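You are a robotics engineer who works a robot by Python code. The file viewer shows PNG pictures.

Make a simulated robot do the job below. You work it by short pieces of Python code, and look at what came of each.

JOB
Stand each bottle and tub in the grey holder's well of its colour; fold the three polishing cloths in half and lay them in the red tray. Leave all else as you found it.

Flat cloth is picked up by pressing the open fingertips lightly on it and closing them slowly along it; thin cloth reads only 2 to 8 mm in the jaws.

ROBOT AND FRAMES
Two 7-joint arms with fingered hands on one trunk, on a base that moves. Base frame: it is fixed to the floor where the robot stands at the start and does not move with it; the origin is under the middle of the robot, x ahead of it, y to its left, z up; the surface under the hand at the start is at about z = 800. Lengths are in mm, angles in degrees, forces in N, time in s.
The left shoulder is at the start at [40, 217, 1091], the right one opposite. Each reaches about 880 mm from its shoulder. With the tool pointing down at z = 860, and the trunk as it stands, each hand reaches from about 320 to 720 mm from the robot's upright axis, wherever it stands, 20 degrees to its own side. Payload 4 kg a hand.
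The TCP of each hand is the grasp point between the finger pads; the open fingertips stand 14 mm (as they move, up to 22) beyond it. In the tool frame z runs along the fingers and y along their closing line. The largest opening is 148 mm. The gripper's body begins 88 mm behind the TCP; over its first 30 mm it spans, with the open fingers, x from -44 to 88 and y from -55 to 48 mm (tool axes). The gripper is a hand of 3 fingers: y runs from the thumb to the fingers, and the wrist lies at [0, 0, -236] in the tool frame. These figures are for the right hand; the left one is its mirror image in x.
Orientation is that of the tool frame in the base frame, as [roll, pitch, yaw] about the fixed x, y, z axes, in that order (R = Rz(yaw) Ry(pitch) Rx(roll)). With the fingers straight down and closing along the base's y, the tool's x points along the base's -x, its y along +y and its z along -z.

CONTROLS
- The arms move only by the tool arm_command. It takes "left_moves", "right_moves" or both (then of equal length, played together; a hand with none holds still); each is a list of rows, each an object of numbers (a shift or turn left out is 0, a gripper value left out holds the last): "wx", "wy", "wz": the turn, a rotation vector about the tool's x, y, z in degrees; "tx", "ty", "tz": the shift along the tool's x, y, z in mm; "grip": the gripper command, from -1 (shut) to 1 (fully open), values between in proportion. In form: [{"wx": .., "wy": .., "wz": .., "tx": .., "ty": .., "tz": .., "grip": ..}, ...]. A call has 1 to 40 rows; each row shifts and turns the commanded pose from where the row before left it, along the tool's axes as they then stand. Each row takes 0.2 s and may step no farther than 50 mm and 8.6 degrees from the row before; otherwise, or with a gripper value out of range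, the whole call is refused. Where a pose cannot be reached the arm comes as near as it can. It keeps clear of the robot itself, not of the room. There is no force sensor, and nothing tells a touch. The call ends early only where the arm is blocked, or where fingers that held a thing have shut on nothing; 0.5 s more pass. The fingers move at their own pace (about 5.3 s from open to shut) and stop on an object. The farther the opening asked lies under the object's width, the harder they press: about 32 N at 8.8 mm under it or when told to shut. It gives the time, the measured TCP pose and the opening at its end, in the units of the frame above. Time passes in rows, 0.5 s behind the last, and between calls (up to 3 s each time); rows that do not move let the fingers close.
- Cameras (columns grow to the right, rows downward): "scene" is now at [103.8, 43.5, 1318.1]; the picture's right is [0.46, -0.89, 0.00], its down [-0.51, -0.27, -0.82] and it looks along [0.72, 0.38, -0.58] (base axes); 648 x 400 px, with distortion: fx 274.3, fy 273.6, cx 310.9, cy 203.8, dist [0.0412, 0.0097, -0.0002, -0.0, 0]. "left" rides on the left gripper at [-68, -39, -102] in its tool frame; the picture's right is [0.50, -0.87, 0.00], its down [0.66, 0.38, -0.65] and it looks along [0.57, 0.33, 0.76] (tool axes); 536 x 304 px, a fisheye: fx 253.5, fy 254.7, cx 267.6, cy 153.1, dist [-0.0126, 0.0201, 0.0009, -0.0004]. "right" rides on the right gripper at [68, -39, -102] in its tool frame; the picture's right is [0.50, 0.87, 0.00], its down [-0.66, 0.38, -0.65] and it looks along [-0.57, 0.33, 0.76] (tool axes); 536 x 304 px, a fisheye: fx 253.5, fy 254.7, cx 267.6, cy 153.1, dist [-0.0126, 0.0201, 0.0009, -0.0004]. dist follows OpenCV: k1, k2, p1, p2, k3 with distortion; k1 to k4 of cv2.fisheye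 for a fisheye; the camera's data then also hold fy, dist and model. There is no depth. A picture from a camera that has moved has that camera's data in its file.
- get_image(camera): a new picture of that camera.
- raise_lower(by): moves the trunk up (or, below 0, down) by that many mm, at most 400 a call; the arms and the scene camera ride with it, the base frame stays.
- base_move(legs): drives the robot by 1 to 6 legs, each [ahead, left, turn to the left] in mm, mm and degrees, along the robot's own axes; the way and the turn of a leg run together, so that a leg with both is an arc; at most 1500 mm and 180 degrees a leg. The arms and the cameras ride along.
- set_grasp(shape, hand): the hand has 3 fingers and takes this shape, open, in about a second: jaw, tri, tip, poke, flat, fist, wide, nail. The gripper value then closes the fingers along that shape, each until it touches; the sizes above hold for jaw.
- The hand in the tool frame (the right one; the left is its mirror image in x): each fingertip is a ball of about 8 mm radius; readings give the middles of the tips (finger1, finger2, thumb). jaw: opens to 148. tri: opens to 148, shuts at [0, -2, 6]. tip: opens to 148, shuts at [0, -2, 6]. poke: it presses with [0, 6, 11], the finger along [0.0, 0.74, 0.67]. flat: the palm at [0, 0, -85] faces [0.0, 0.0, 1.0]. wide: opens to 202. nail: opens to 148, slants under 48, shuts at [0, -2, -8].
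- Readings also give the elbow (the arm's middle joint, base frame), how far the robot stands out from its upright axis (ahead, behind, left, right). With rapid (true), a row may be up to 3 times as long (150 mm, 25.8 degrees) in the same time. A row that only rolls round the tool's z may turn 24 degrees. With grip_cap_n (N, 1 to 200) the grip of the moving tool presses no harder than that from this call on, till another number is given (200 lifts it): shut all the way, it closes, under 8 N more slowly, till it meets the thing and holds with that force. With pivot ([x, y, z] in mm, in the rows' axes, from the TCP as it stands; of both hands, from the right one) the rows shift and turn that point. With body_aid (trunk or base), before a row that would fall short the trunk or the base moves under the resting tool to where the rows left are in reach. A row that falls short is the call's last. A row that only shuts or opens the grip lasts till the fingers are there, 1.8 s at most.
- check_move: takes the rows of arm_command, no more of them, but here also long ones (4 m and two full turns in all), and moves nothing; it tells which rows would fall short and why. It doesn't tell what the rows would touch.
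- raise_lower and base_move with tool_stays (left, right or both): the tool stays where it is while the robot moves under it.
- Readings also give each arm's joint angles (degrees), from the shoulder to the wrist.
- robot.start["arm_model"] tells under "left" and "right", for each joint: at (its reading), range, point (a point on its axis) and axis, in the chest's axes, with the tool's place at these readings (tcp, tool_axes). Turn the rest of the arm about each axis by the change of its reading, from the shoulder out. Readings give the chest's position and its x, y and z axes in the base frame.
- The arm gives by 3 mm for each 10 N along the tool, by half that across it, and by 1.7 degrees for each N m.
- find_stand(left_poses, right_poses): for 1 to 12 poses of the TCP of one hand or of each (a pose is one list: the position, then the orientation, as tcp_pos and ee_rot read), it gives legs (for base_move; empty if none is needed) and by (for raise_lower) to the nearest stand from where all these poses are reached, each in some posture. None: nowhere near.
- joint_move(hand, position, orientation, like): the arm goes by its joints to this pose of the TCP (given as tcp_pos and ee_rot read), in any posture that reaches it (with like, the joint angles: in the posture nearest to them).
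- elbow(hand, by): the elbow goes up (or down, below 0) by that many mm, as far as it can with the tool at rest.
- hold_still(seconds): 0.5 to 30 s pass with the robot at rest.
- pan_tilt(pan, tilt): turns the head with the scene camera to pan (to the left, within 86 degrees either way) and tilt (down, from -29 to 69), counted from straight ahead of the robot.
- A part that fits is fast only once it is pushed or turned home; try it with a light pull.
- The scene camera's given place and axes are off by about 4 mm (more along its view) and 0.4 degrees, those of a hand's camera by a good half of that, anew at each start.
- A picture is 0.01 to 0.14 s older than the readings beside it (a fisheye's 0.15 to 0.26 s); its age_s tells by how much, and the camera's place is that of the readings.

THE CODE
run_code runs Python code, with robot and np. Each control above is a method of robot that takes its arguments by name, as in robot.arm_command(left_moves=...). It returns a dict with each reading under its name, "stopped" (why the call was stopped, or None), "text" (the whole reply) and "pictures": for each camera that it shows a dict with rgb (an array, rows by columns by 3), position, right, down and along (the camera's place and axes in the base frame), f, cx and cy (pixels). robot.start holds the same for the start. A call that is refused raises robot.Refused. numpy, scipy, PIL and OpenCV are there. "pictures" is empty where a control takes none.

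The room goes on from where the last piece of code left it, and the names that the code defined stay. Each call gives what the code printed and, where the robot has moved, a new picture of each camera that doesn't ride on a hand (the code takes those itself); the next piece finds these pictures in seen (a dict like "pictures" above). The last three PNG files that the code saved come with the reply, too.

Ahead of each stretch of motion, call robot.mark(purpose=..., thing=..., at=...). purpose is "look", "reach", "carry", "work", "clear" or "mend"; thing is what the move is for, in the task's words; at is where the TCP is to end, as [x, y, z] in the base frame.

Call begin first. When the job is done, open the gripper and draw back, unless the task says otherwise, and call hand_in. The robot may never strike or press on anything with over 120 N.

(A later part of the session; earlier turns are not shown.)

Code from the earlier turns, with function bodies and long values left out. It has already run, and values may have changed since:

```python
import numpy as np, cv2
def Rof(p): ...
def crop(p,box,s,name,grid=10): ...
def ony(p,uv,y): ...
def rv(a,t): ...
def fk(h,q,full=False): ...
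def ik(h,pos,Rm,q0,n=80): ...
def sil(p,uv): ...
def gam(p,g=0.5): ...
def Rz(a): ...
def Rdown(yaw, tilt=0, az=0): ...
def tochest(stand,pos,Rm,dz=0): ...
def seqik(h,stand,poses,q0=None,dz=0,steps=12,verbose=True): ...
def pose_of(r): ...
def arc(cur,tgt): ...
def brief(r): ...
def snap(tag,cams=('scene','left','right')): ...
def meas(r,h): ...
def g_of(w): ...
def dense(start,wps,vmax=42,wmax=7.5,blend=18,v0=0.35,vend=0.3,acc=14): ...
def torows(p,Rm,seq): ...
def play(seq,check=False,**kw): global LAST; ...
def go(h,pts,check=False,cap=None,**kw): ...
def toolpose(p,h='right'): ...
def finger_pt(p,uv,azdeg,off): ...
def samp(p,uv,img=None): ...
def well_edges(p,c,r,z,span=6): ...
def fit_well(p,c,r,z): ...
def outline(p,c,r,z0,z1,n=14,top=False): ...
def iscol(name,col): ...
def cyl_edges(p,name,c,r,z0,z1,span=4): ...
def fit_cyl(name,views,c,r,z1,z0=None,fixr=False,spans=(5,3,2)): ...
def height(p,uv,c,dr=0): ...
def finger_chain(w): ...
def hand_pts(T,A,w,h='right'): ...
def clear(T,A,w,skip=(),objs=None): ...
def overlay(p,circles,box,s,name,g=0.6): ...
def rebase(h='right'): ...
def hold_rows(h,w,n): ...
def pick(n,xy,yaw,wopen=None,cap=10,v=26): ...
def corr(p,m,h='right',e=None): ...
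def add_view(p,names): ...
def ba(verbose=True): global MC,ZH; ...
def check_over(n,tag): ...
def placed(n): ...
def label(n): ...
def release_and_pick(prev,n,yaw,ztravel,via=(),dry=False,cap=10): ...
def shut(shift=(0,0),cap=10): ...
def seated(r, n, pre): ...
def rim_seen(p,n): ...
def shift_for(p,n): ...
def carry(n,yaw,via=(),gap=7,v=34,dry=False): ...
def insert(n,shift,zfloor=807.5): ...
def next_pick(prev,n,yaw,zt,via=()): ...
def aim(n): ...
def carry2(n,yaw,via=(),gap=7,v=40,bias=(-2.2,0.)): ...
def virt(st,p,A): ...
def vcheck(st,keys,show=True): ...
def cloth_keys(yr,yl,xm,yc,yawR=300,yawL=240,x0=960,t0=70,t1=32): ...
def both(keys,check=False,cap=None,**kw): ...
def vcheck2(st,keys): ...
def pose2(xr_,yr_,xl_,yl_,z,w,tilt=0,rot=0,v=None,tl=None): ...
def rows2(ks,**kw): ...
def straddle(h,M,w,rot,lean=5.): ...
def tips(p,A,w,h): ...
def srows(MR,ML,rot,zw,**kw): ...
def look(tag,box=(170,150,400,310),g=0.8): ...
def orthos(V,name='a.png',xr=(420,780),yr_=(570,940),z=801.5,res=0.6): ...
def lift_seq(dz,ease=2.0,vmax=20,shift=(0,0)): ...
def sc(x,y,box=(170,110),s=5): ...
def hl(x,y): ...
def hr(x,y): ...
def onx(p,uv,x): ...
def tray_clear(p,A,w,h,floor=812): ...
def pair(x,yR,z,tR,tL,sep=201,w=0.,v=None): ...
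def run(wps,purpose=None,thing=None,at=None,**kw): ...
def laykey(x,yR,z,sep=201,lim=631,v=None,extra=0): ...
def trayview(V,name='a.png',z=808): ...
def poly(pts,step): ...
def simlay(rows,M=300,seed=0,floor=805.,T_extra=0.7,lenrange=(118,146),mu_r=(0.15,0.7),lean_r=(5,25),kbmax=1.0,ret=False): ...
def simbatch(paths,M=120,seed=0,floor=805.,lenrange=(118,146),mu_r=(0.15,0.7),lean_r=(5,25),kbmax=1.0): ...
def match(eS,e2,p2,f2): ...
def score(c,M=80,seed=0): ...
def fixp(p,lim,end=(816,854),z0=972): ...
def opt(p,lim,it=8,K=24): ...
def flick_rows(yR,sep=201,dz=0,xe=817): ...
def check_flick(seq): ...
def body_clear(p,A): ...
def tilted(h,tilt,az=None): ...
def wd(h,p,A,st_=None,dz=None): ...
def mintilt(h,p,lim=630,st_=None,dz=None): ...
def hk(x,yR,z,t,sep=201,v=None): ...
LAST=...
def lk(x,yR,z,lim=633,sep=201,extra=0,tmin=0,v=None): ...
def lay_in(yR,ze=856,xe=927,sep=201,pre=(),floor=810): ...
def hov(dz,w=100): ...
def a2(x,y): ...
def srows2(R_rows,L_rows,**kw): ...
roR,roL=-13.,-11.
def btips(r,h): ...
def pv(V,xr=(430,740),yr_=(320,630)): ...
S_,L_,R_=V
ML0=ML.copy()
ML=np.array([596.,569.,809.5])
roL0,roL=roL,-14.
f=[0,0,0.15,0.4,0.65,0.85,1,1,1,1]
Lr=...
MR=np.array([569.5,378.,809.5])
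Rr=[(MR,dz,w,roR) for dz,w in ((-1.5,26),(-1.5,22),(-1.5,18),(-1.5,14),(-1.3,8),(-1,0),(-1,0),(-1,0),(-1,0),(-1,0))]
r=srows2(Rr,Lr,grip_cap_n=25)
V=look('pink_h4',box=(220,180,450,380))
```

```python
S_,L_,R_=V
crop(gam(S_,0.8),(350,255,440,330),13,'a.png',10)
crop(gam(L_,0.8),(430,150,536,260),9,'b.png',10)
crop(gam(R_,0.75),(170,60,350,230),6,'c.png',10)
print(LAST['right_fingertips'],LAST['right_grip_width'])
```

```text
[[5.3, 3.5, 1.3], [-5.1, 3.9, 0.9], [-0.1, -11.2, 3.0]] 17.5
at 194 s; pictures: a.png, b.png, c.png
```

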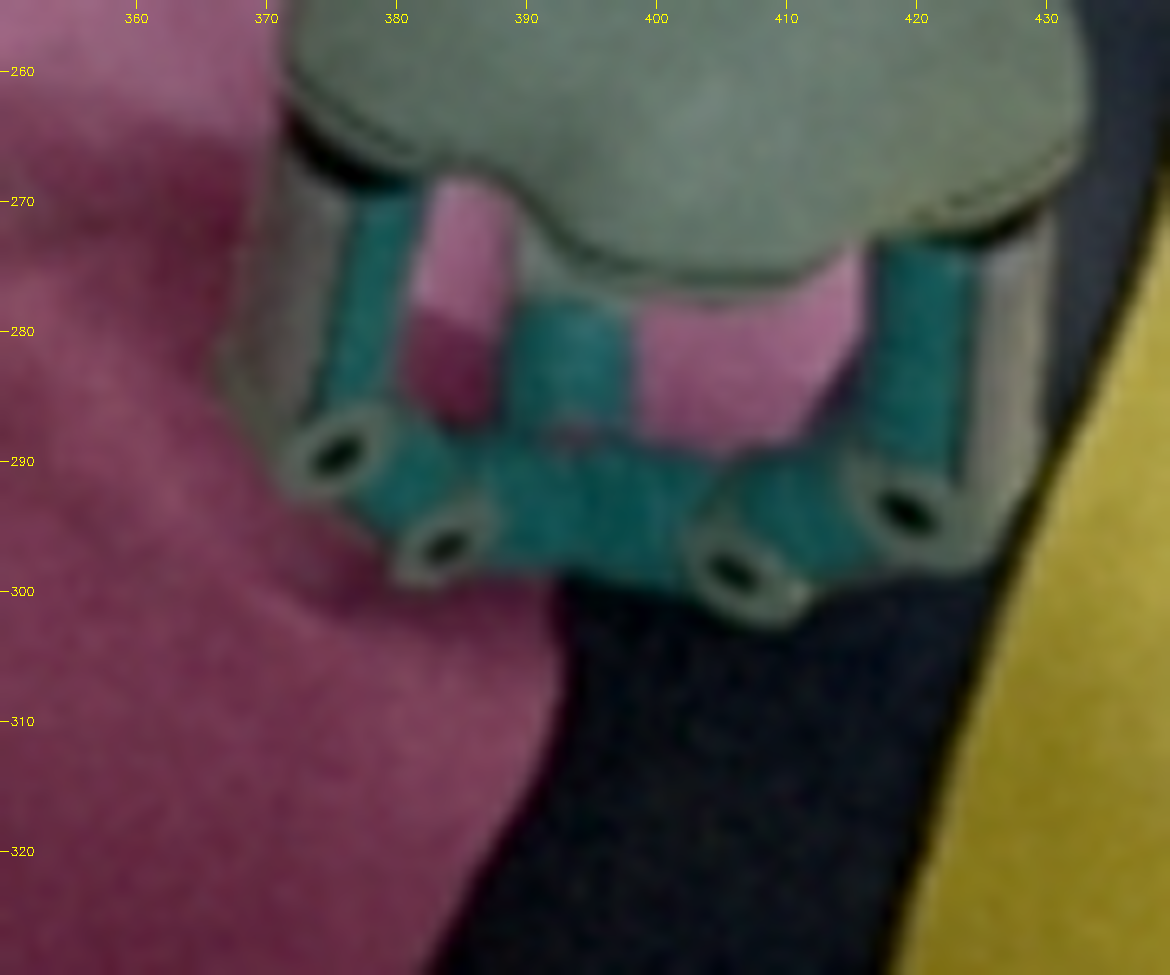

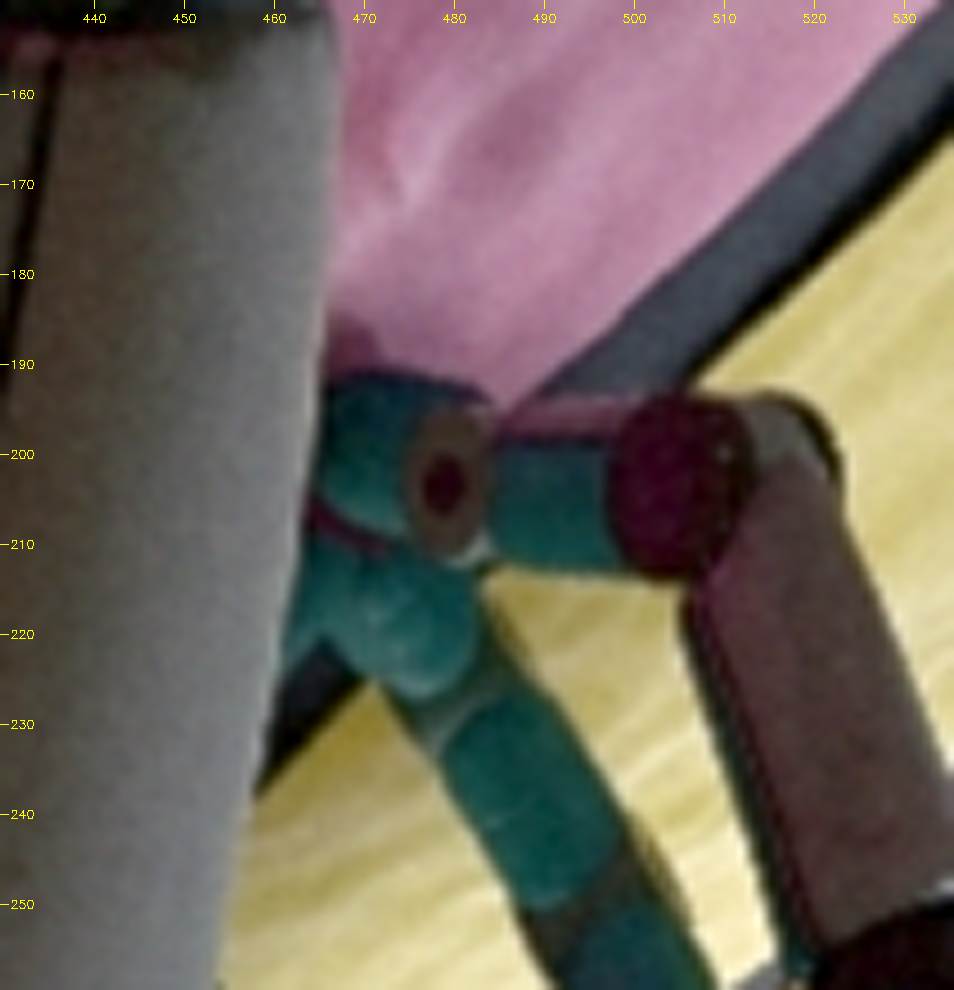

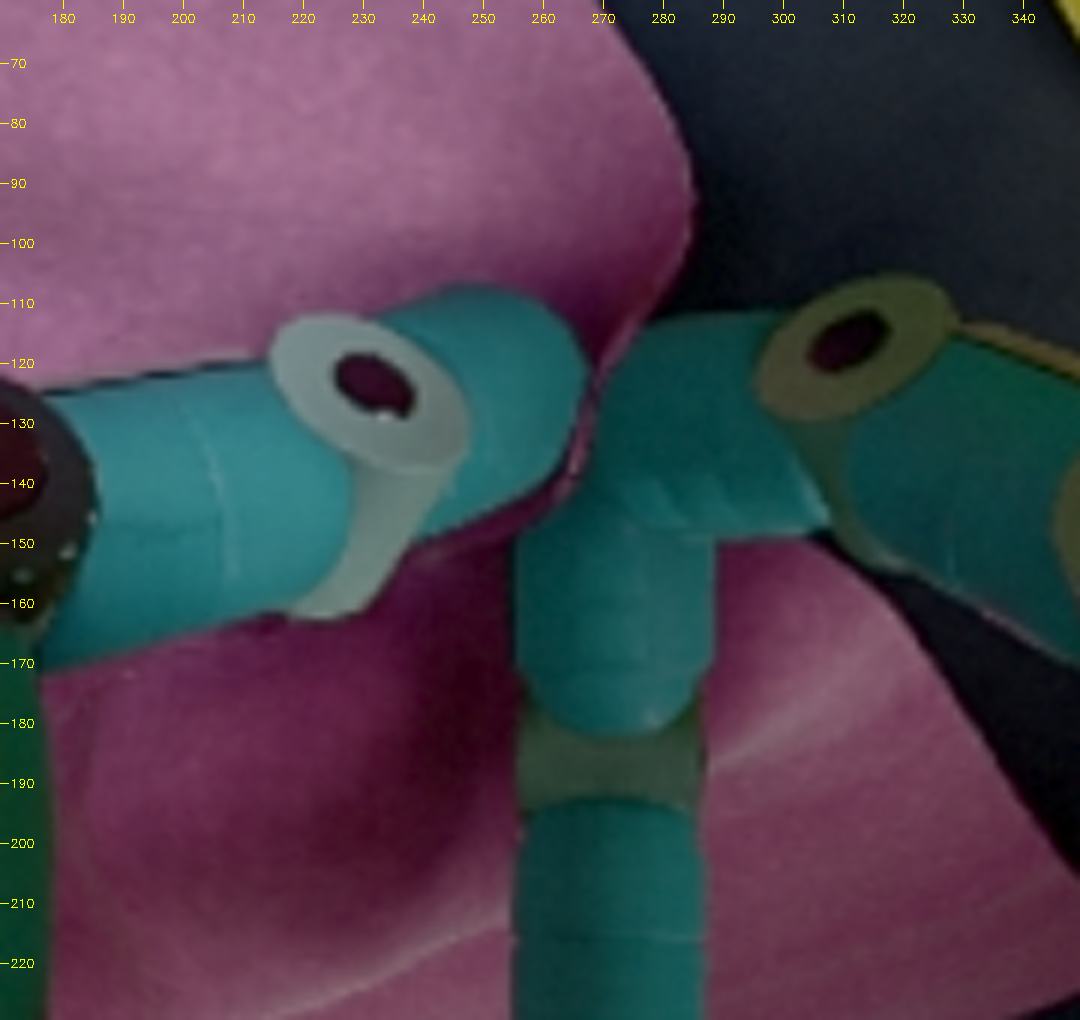

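```python
Rr=[(MR,dz,0,roR) for dz in (1,6,13,21,29,35,38)]
Lr=[(ML,24,86,roL)]*len(Rr)
robot.mark(purpose='work',thing='pink polishing cloth',at=[float(x) for x in straddle('right',MR+[0,0,38],0,roR)[0]])
r=srows2(Rr,Lr)
for h in('right','left'): print(h,btips(r,h))
print(r['right_fingertips'])
V=look('pink_h5',box=(220,180,450,380));pv(V)
```

```text
t 195.7 7 rows right at [567.6 373.6 851.9] off [-1.1 -1.  -1.9] ang [-0.2  0.4  0.2] w 17.5 q [106, 22, -96, 114, -109, 108, 54] elb [614.0, 118.0, 1110.0] chest [169.1, 334.0, 1018.3]
t 195.7 7 rows left at [601.9 592.2 840.3] off [-0.1 -0.9 -1.4] ang [-0.2 -0.1 -0.2] w 85.4 q [102, 30, -95, 104, -120, 111, -23] elb [418.0, 790.0, 1082.0] chest [169.1, 334.0, 1018.3]
right [[565.8, 367.4, 851.2], [562.3, 377.2, 850.8], [578.2, 376.7, 848.3]]
left [[614.7, 641.2, 839.0], [553.3, 578.7, 831.9], [639.0, 556.7, 832.4]]
[[5.3, 3.5, 1.3], [-5.1, 3.9, 0.9], [-0.1, -11.2, 3.0]]
at 196 s; pictures: scene, b.png, a.png, c.png
```

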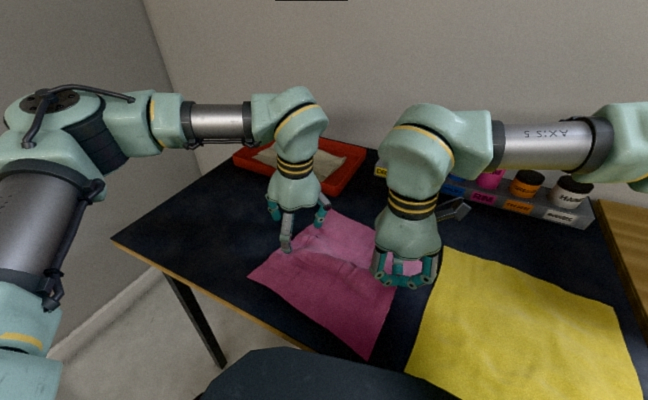

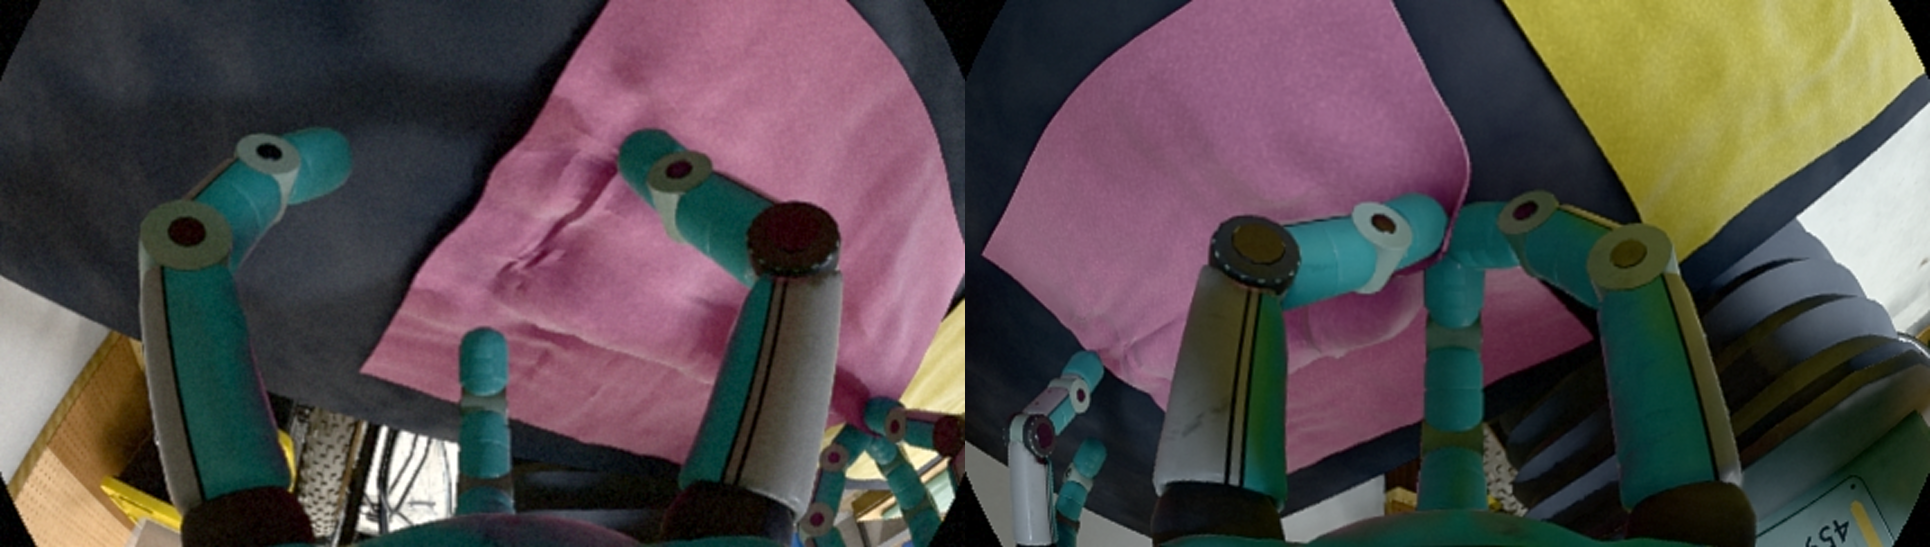

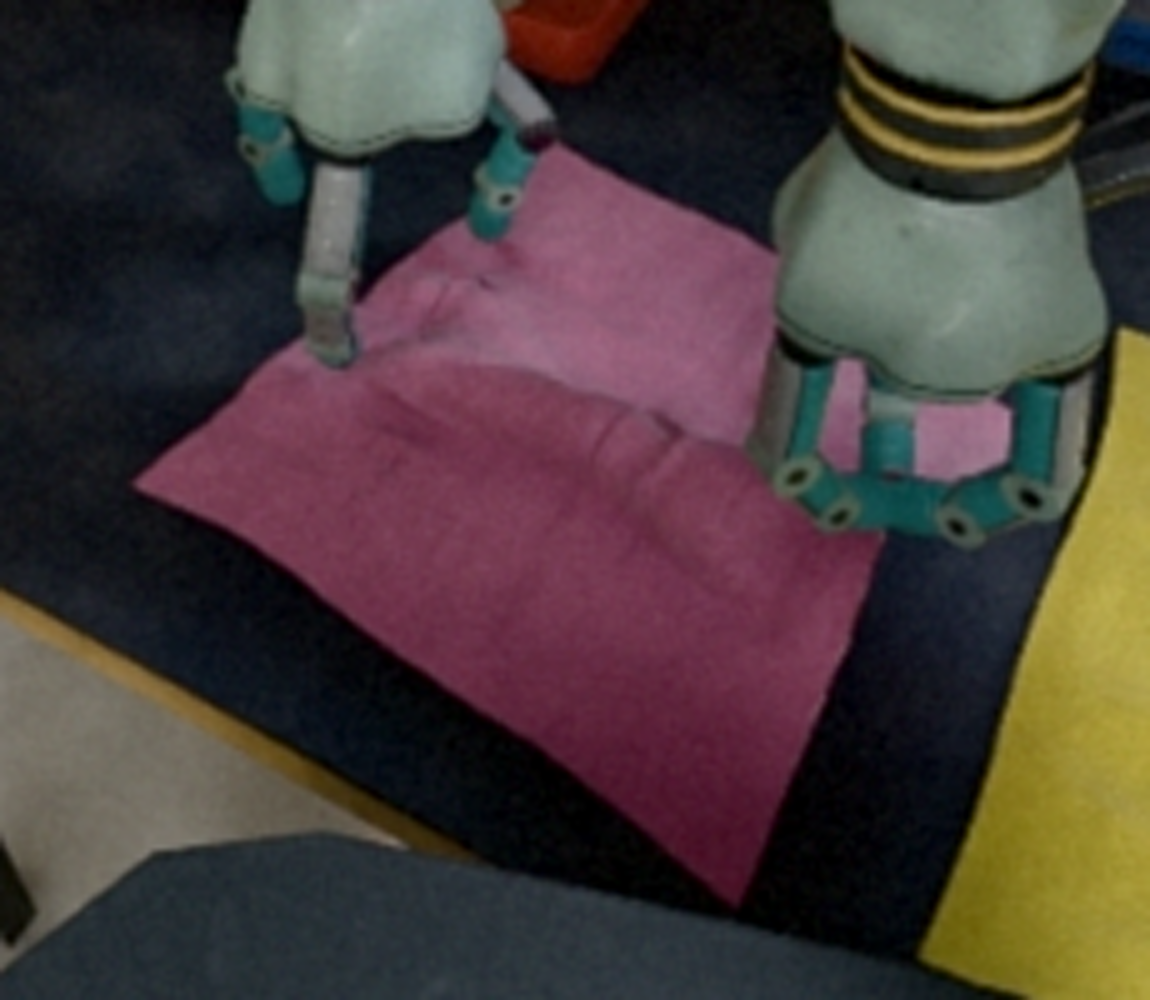

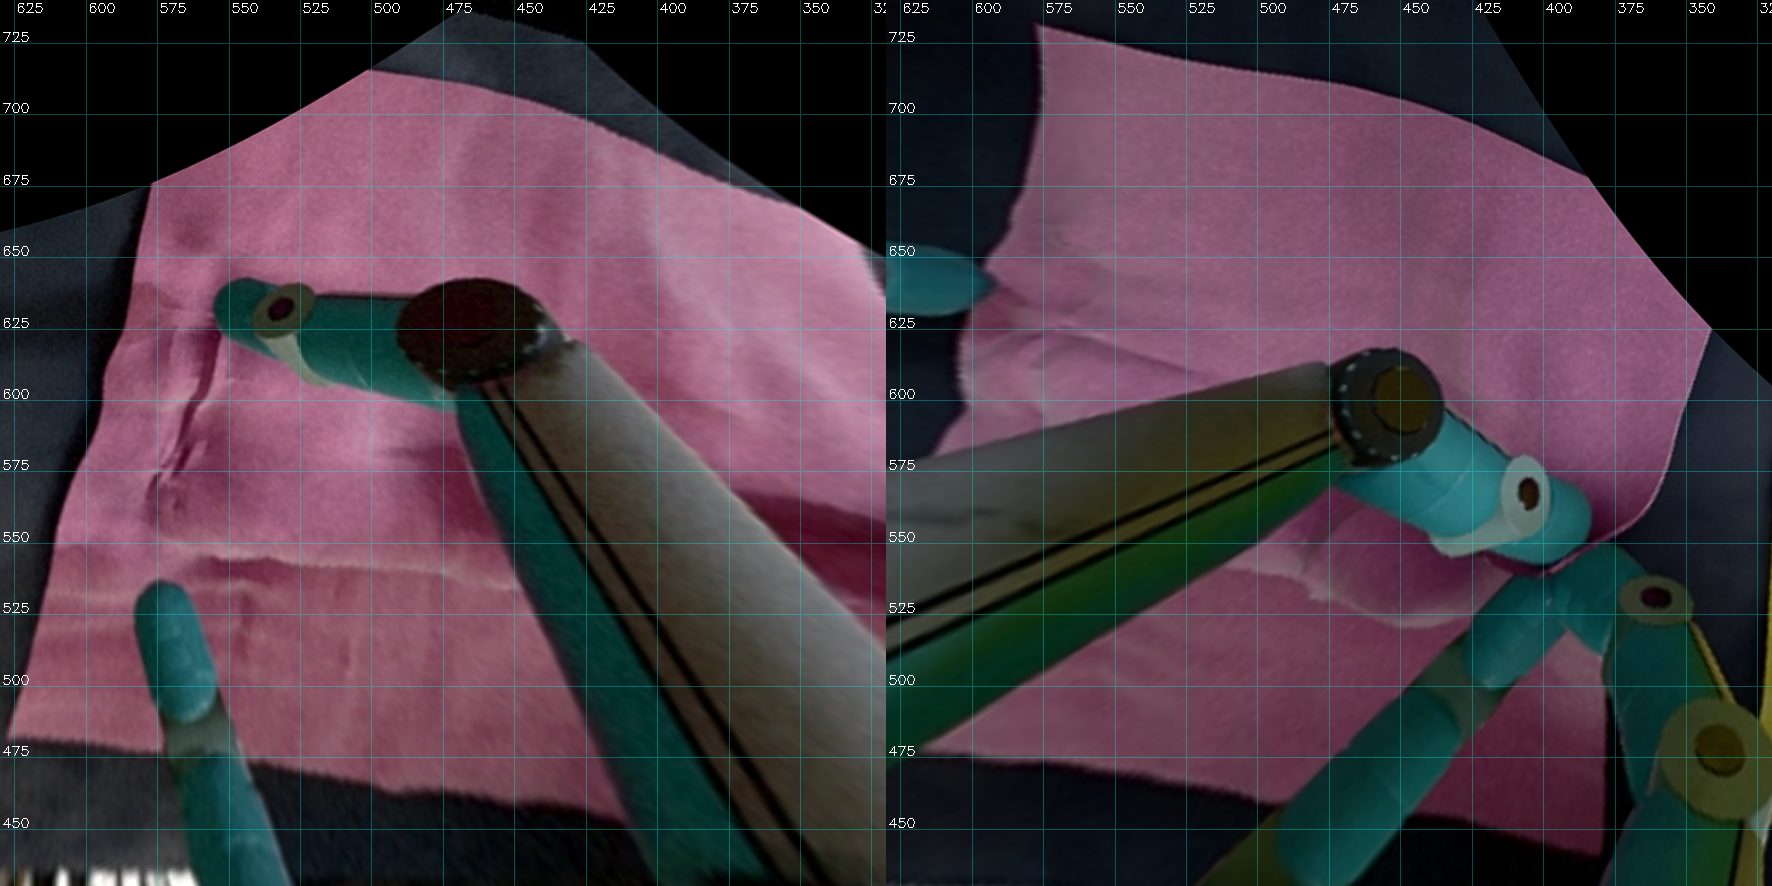

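```python
Rr=[(MR+np.array([10,0,0])*(dz-38)/68,dz,0,roR+(3*(dz-38)/68)) for dz in (42,51,63,76,88,98,104,106)]
Lr=[(ML+np.array([8,0,0])*a,24,86-10*a,roL) for a in np.linspace(0.1,1,len(Rr))]
robot.mark(purpose='work',thing='pink polishing cloth',at=[float(x) for x in straddle('right',Rr[-1][0]+[0,0,106],0,roR)[0]])
r=srows2(Rr,Lr)
for h in('right','left'): print(h,btips(r,h))
print(r['right_fingertips'])
V=look('pink_h6',box=(220,180,450,380));pv(V)
```

```text
t 197.8 8 rows right at [578.4 373.3 920.3] off [-0.5 -1.3 -1.5] ang [-0.3  0.4 -0. ] w 17.5 q [114, 22, -94, 108, -103, 114, 43] elb [599.0, 114.0, 1157.0] chest [169.1, 333.9, 1018.3]
t 197.8 8 rows left at [609.  590.  839.9] off [-0.4 -0.7 -1.6] ang [-0.1 -0.1 -0.2] w 75.6 q [101, 30, -96, 102, -120, 111, -24] elb [422.0, 785.0, 1082.0] chest [169.1, 333.9, 1018.3]
right [[576.9, 367.0, 919.6], [573.0, 376.7, 919.2], [588.8, 376.9, 916.7]]
left [[620.4, 634.9, 837.8], [564.9, 577.9, 831.9], [642.6, 558.9, 831.5]]
[[5.3, 3.5, 1.3], [-5.1, 3.9, 0.9], [-0.1, -11.2, 3.0]]
at 198 s; pictures: scene, b.png, a.png, c.png
```

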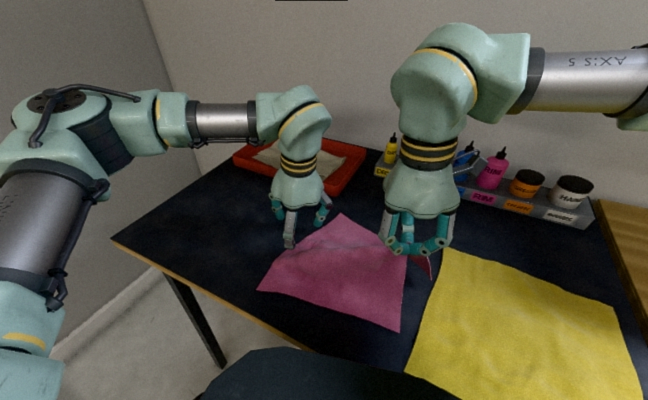

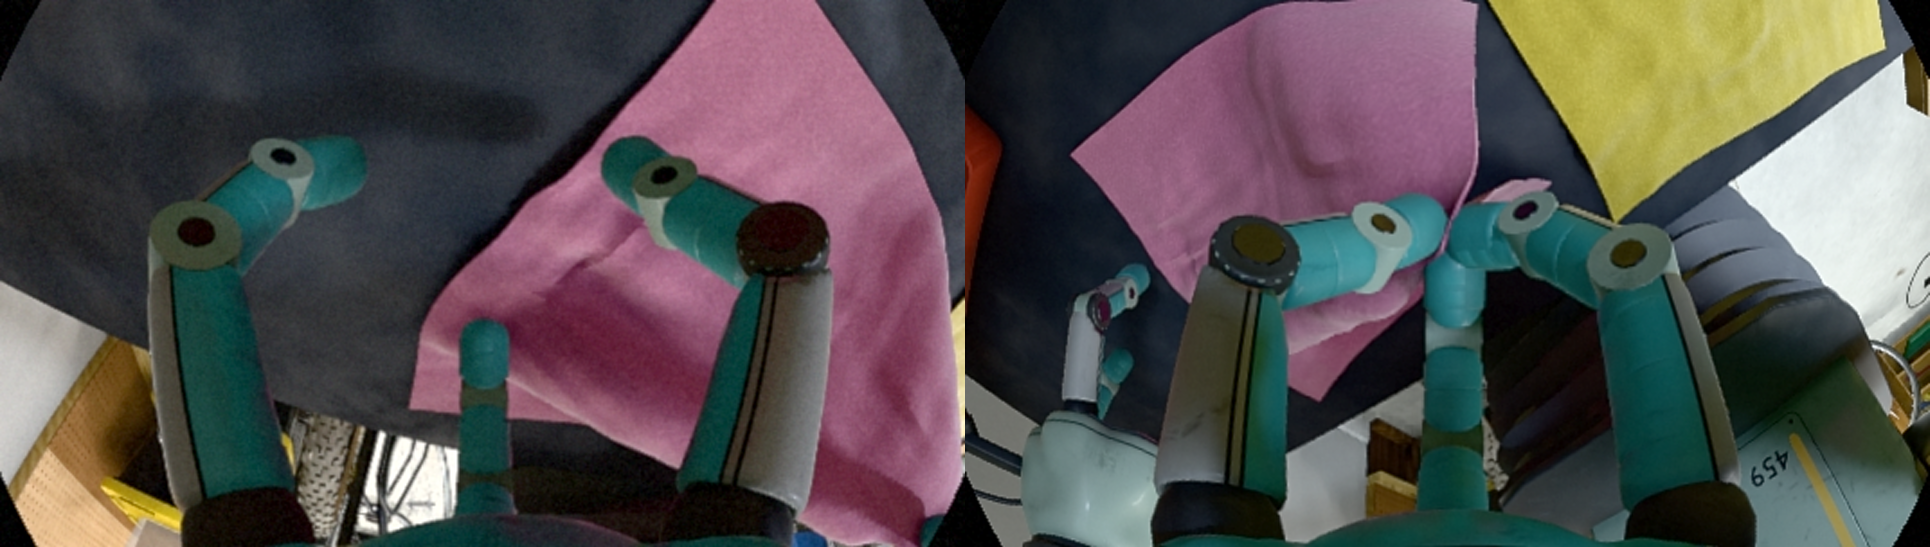

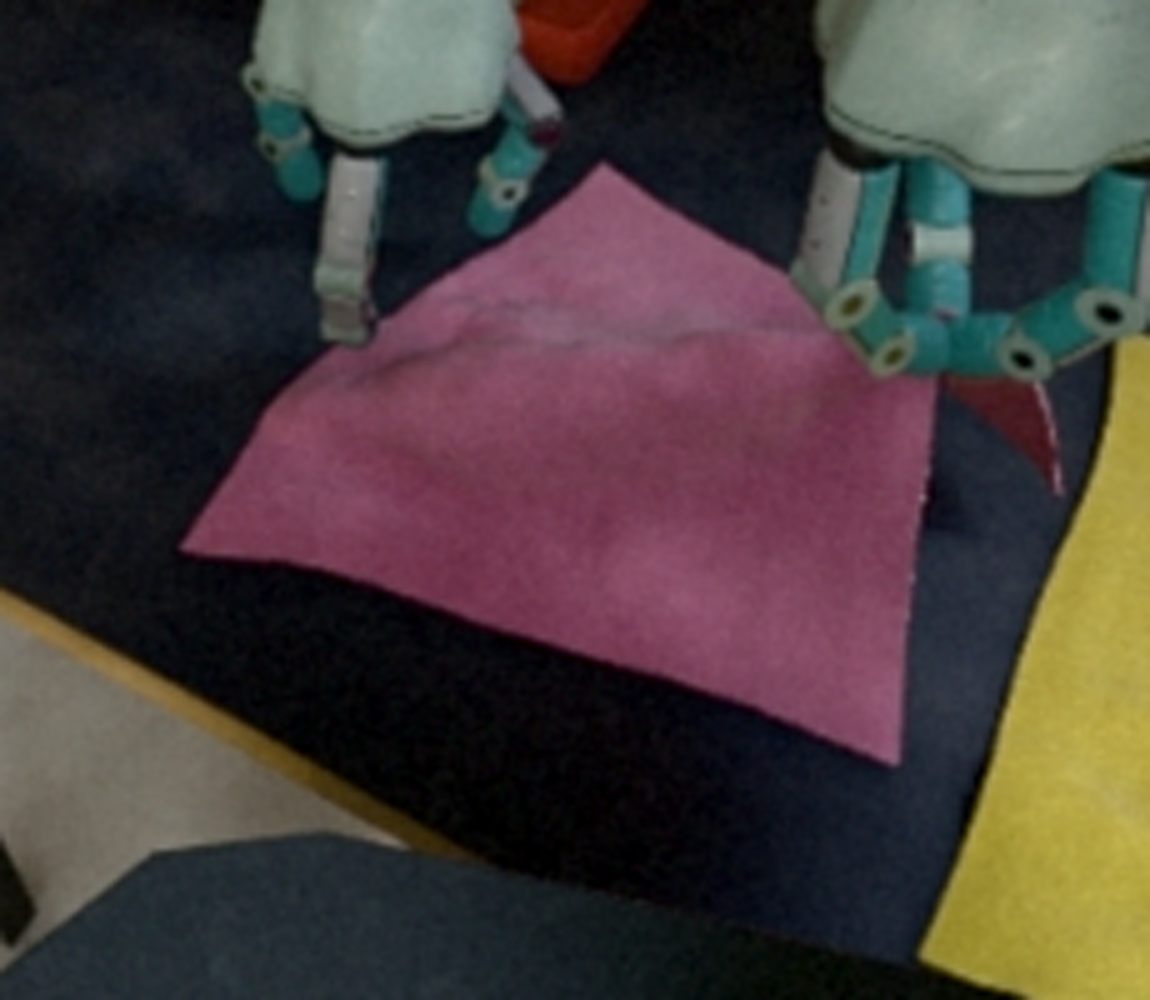

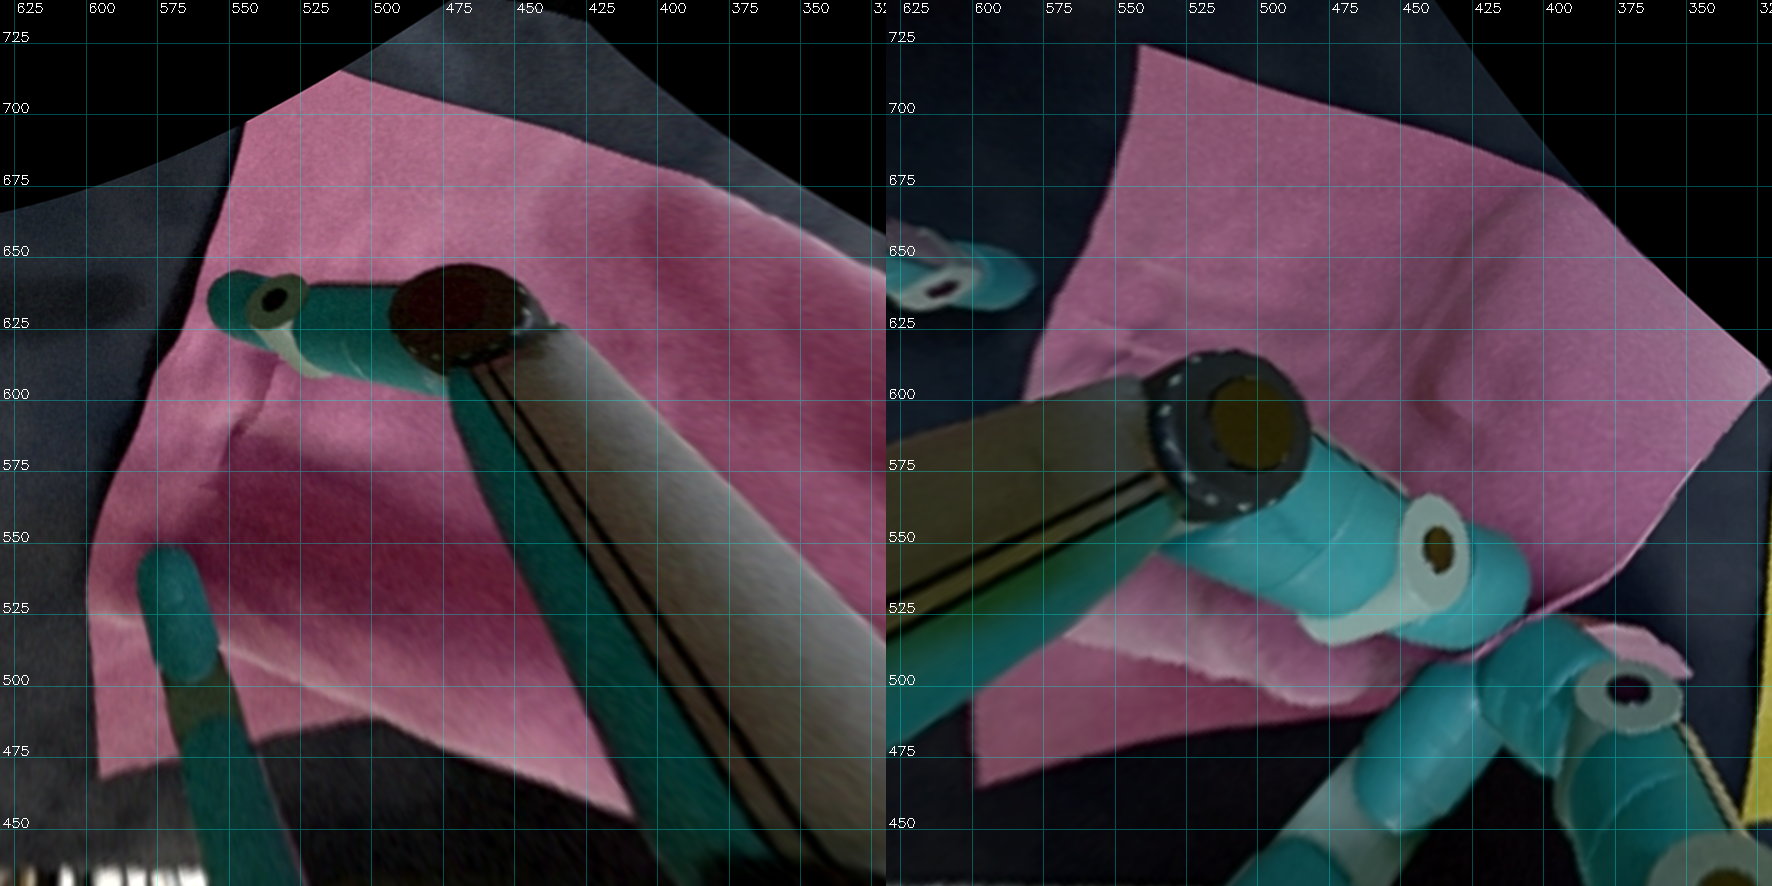

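```python
MRh=Rr[-1]
ML0=ML+np.array([8,0,0]);ML=np.array([598.5,550.,809.5]);roL0,roL=roL,-20.
f=[0.2,0.55,0.85,1,1,1]
Lr=[(ML0+(ML-ML0)*a,dz,w,roL0+(roL-roL0)*a) for a,dz,w in zip(f,(23,20,14,7,1.5,-2.2),(76,76,76,76,76,76))]
Lr+=[(ML,-2.4,w,roL) for w in range(73,36,-3)]
Rr=[MRh]*len(Lr)
robot.mark(purpose='work',thing='pink polishing cloth',at=[float(x) for x in straddle('left',ML,37,roL)[0]])
r=srows2(Rr,Lr)
for h in('right','left'): print(h,btips(r,h))
V=look('pink_h7',box=(220,180,450,380));pv(V)
```

```text
STOPPED stopped in row 13 (left hand): the held thing left the tool; the commanded pose is now the measured one
clock: 203.8
left_tcp_pos: [603.4, 567.0, 816.8]
left_ee_rot: [177.9, 4.2, -139.9]
left_grip_width: 58.1
left_shape: jaw
left_fingertips: [[-29.9, 18.2, 6.2], [32.2, 17.5, 5.8], [-0.3, -37.5, 5.6]]
left_joint angles: [98.9, 27.5, -95.9, 104.6, -121.5, 108.5, -23.2]
left_elbow: [432.0, 776.0, 1068.0]
right_tcp_pos: [578.2, 373.8, 920.0]
right_ee_rot: [177.0, -4.5, -69.9]
right_grip_width: 17.5
right_shape: jaw
right_fingertips: [[5.3, 3.5, 1.3], [-5.1, 3.9, 0.9], [-0.1, -11.2, 3.0]]
right_joint angles: [113.4, 21.6, -94.3, 107.6, -103.3, 113.4, 42.6]
right_elbow: [599.0, 115.0, 1156.0]
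left joints allow a turn about the tool's z of: [150.0, -220.0]
right joints allow a turn about the tool's z of: [150.0, -210.0]
trunk travel left (down, up): [-189.0, 317.0]
robot x, y, heading: [163.7, 329.9, 15.0]
stands out: [590.0, 280.0, 420.0, 380.0]
chest position: [168.7, 334.0, 1018.3]
chest axes: [[0.9654, 0.2609, -0.0044], [-0.2609, 0.9654, -0.0005], [0.0041, 0.0016, 1.0]]
head pan, tilt: [12.1, 40.0]
stopped in row 13 (left hand): the held thing left the tool; the commanded pose is now the measured one
t 203.8 19 rows right at [578.2 373.8 920. ] off [0. 0. 0.] ang [0. 0. 0.] w 17.5 q [113, 22, -94, 108, -103, 113, 43] elb [599.0, 115.0, 1156.0] chest [168.7, 334.0, 1018.3]
t 203.8 19 rows left at [603.4 567.  816.8] off [0. 0. 0.] ang [0. 0. 0.] w 58.1 q [99, 28, -96, 105, -122, 108, -23] elb [432.0, 776.0, 1068.0] chest [168.7, 334.0, 1018.3]
right [[576.7, 367.5, 919.3], [572.8, 377.2, 918.9], [588.6, 377.4, 916.4]]
left [[614.7, 600.6, 813.5], [567.7, 560.1, 809.3], [628.0, 539.0, 809.9]]
at 204 s; pictures: scene, b.png, a.png, c.png
```

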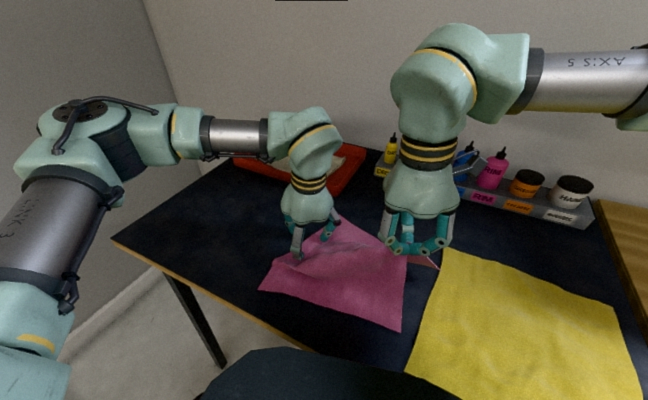

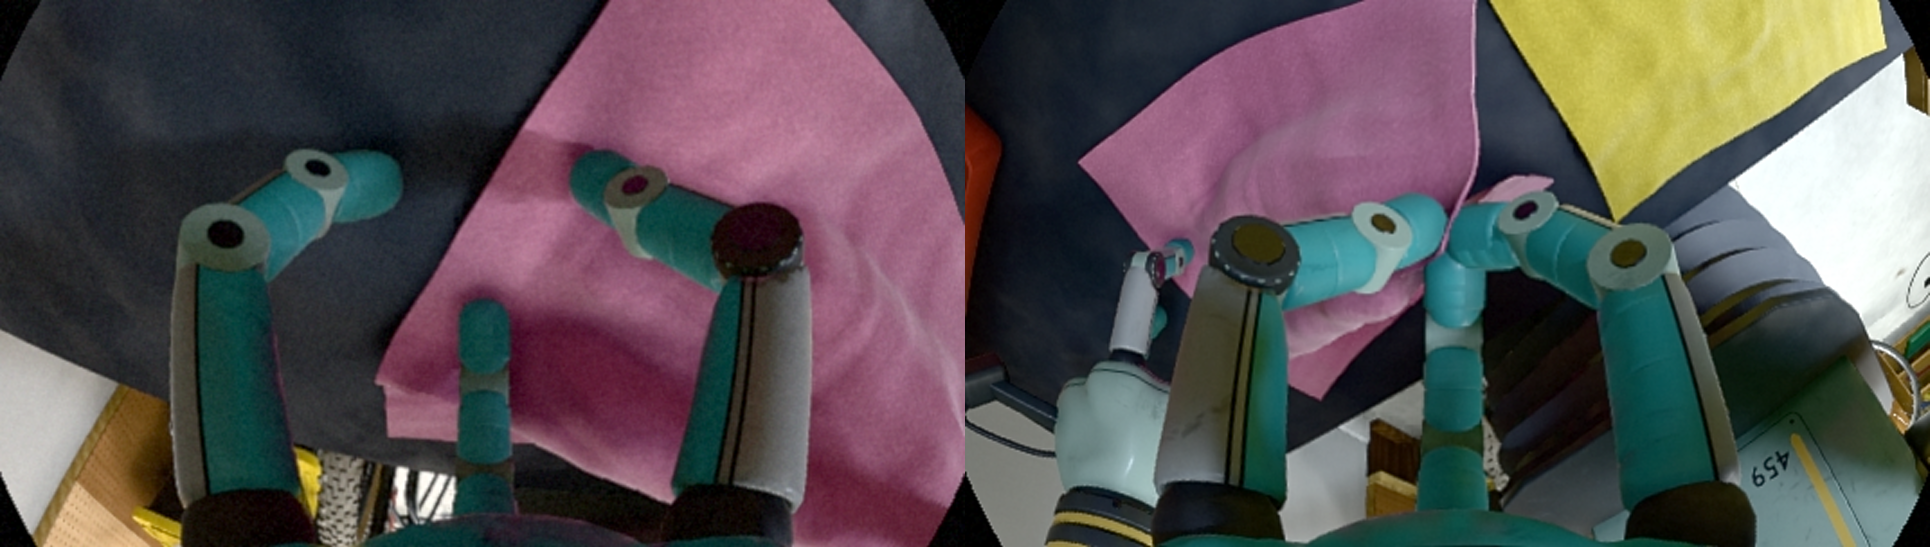

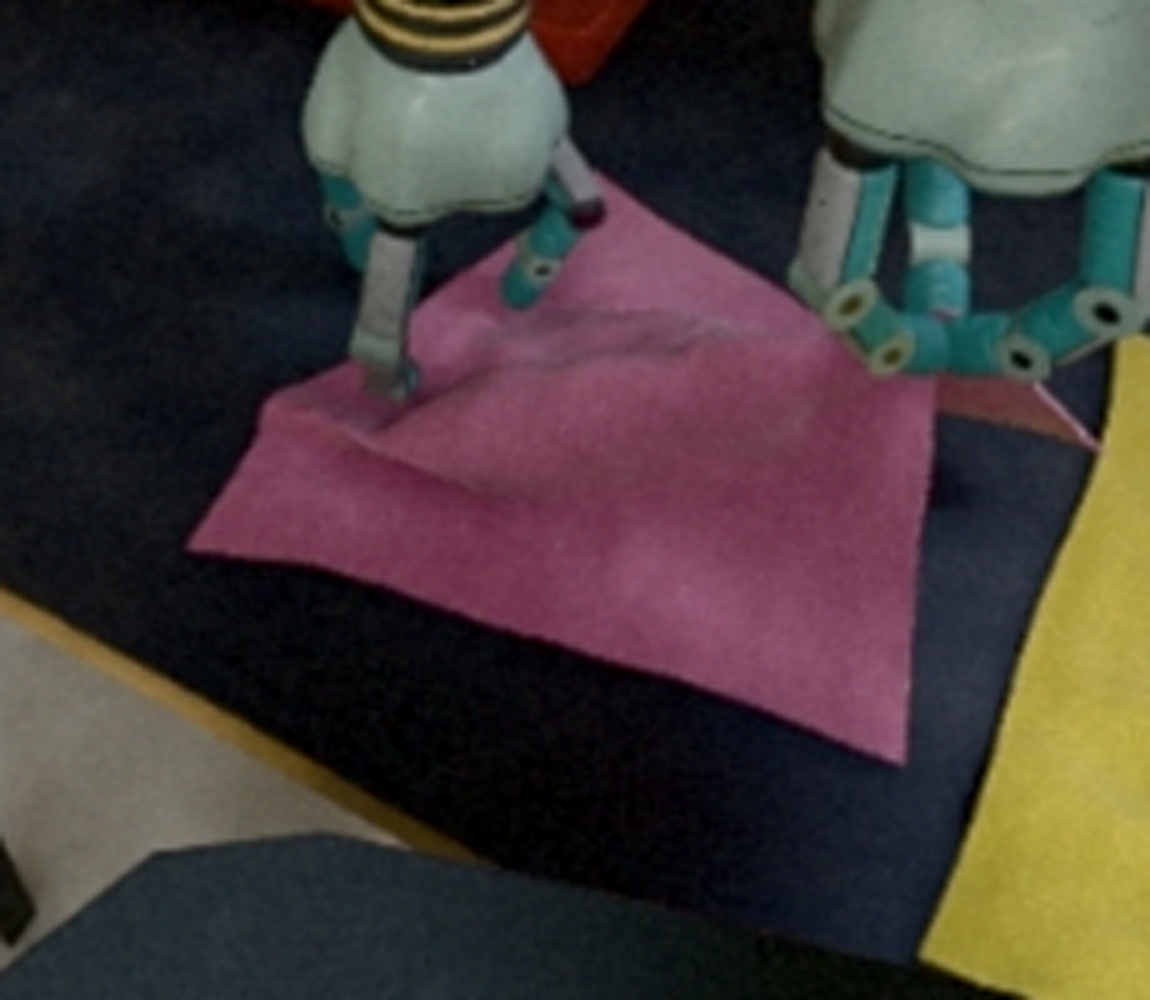

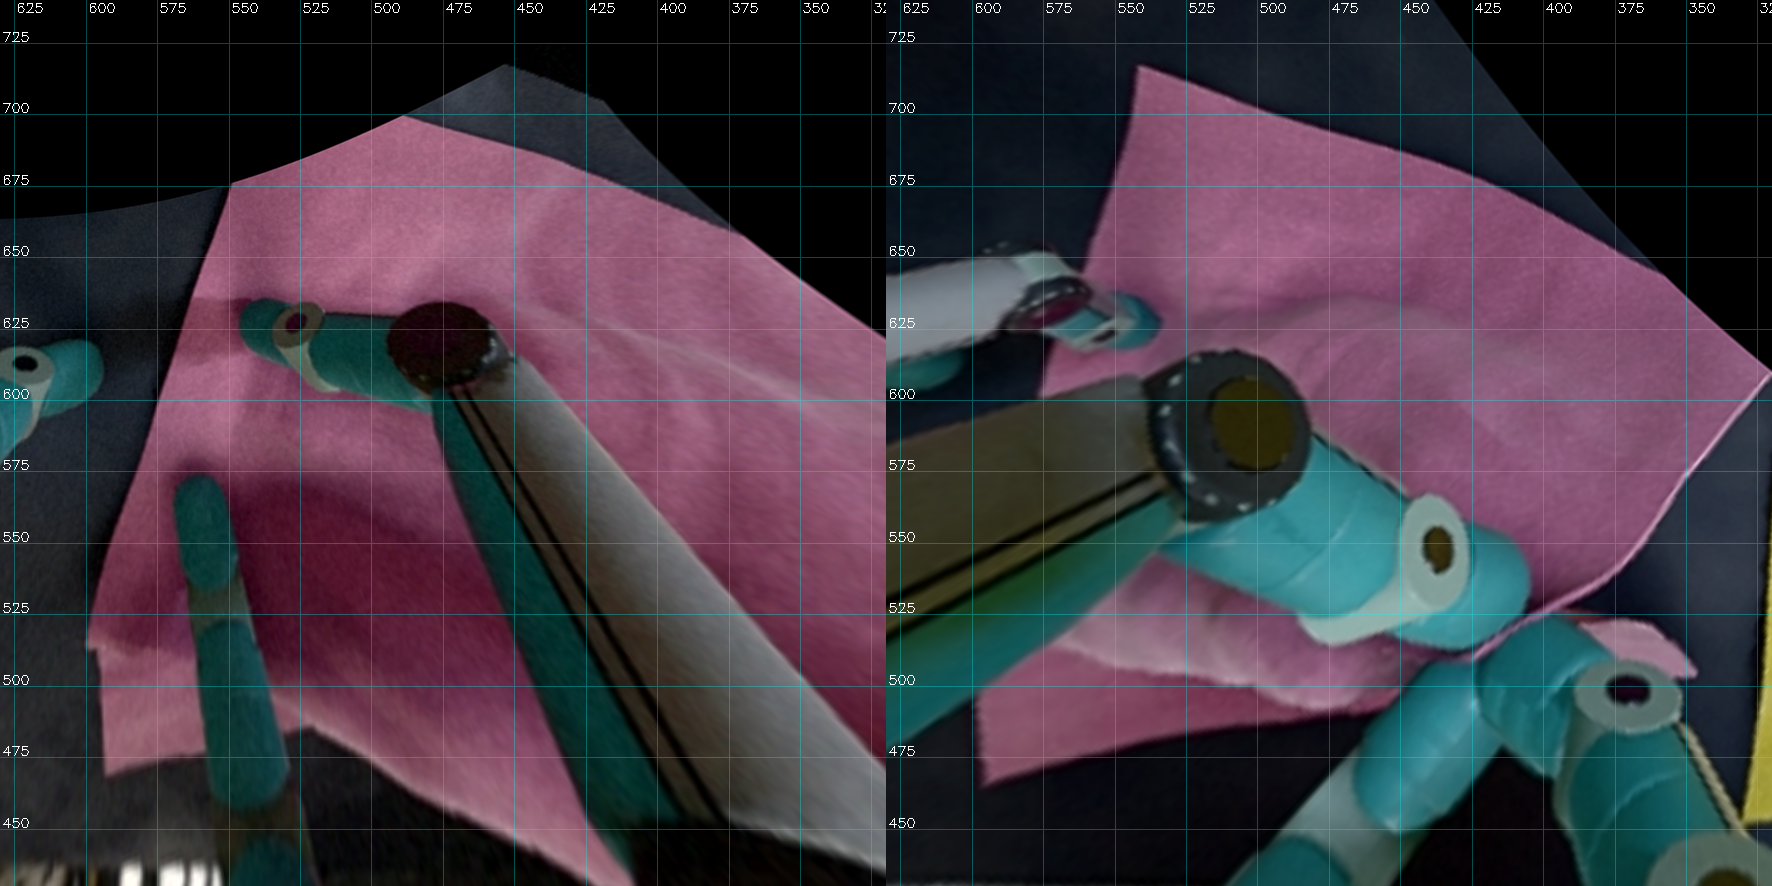

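```python
Lr=[(ML,-1.4,w,roL) for w in (55,52,49,46,43,40,37,34)]
Rr=[MRh]*len(Lr)
r=srows2(Rr,Lr)
for h in('right','left'): print(h,btips(r,h))
V=look('pink_h8',box=(220,180,450,380));pv(V)
```

```text
t 210.4 8 rows right at [578.8 374.2 922.2] off [-0.1 -0.4  0.4] ang [-0.1  0.1 -0.1] w 17.5 q [114, 22, -94, 108, -103, 113, 43] elb [598.0, 115.0, 1158.0] chest [169.0, 333.8, 1018.3]
t 210.4 8 rows left at [603.4 560.9 813.8] off [ 0.8 -0.3 -1.4] ang [0.1 0.1 0.1] w 23.1 q [99, 26, -96, 104, -122, 109, -22] elb [436.0, 771.0, 1068.0] chest [169.0, 333.8, 1018.3]
right [[577.3, 367.9, 921.5], [573.4, 377.6, 921.1], [589.2, 377.8, 918.7]]
left [[608.8, 574.6, 811.6], [590.9, 559.3, 811.0], [612.7, 549.9, 810.1]]
at 210 s; pictures: scene, b.png, a.png, c.png
```

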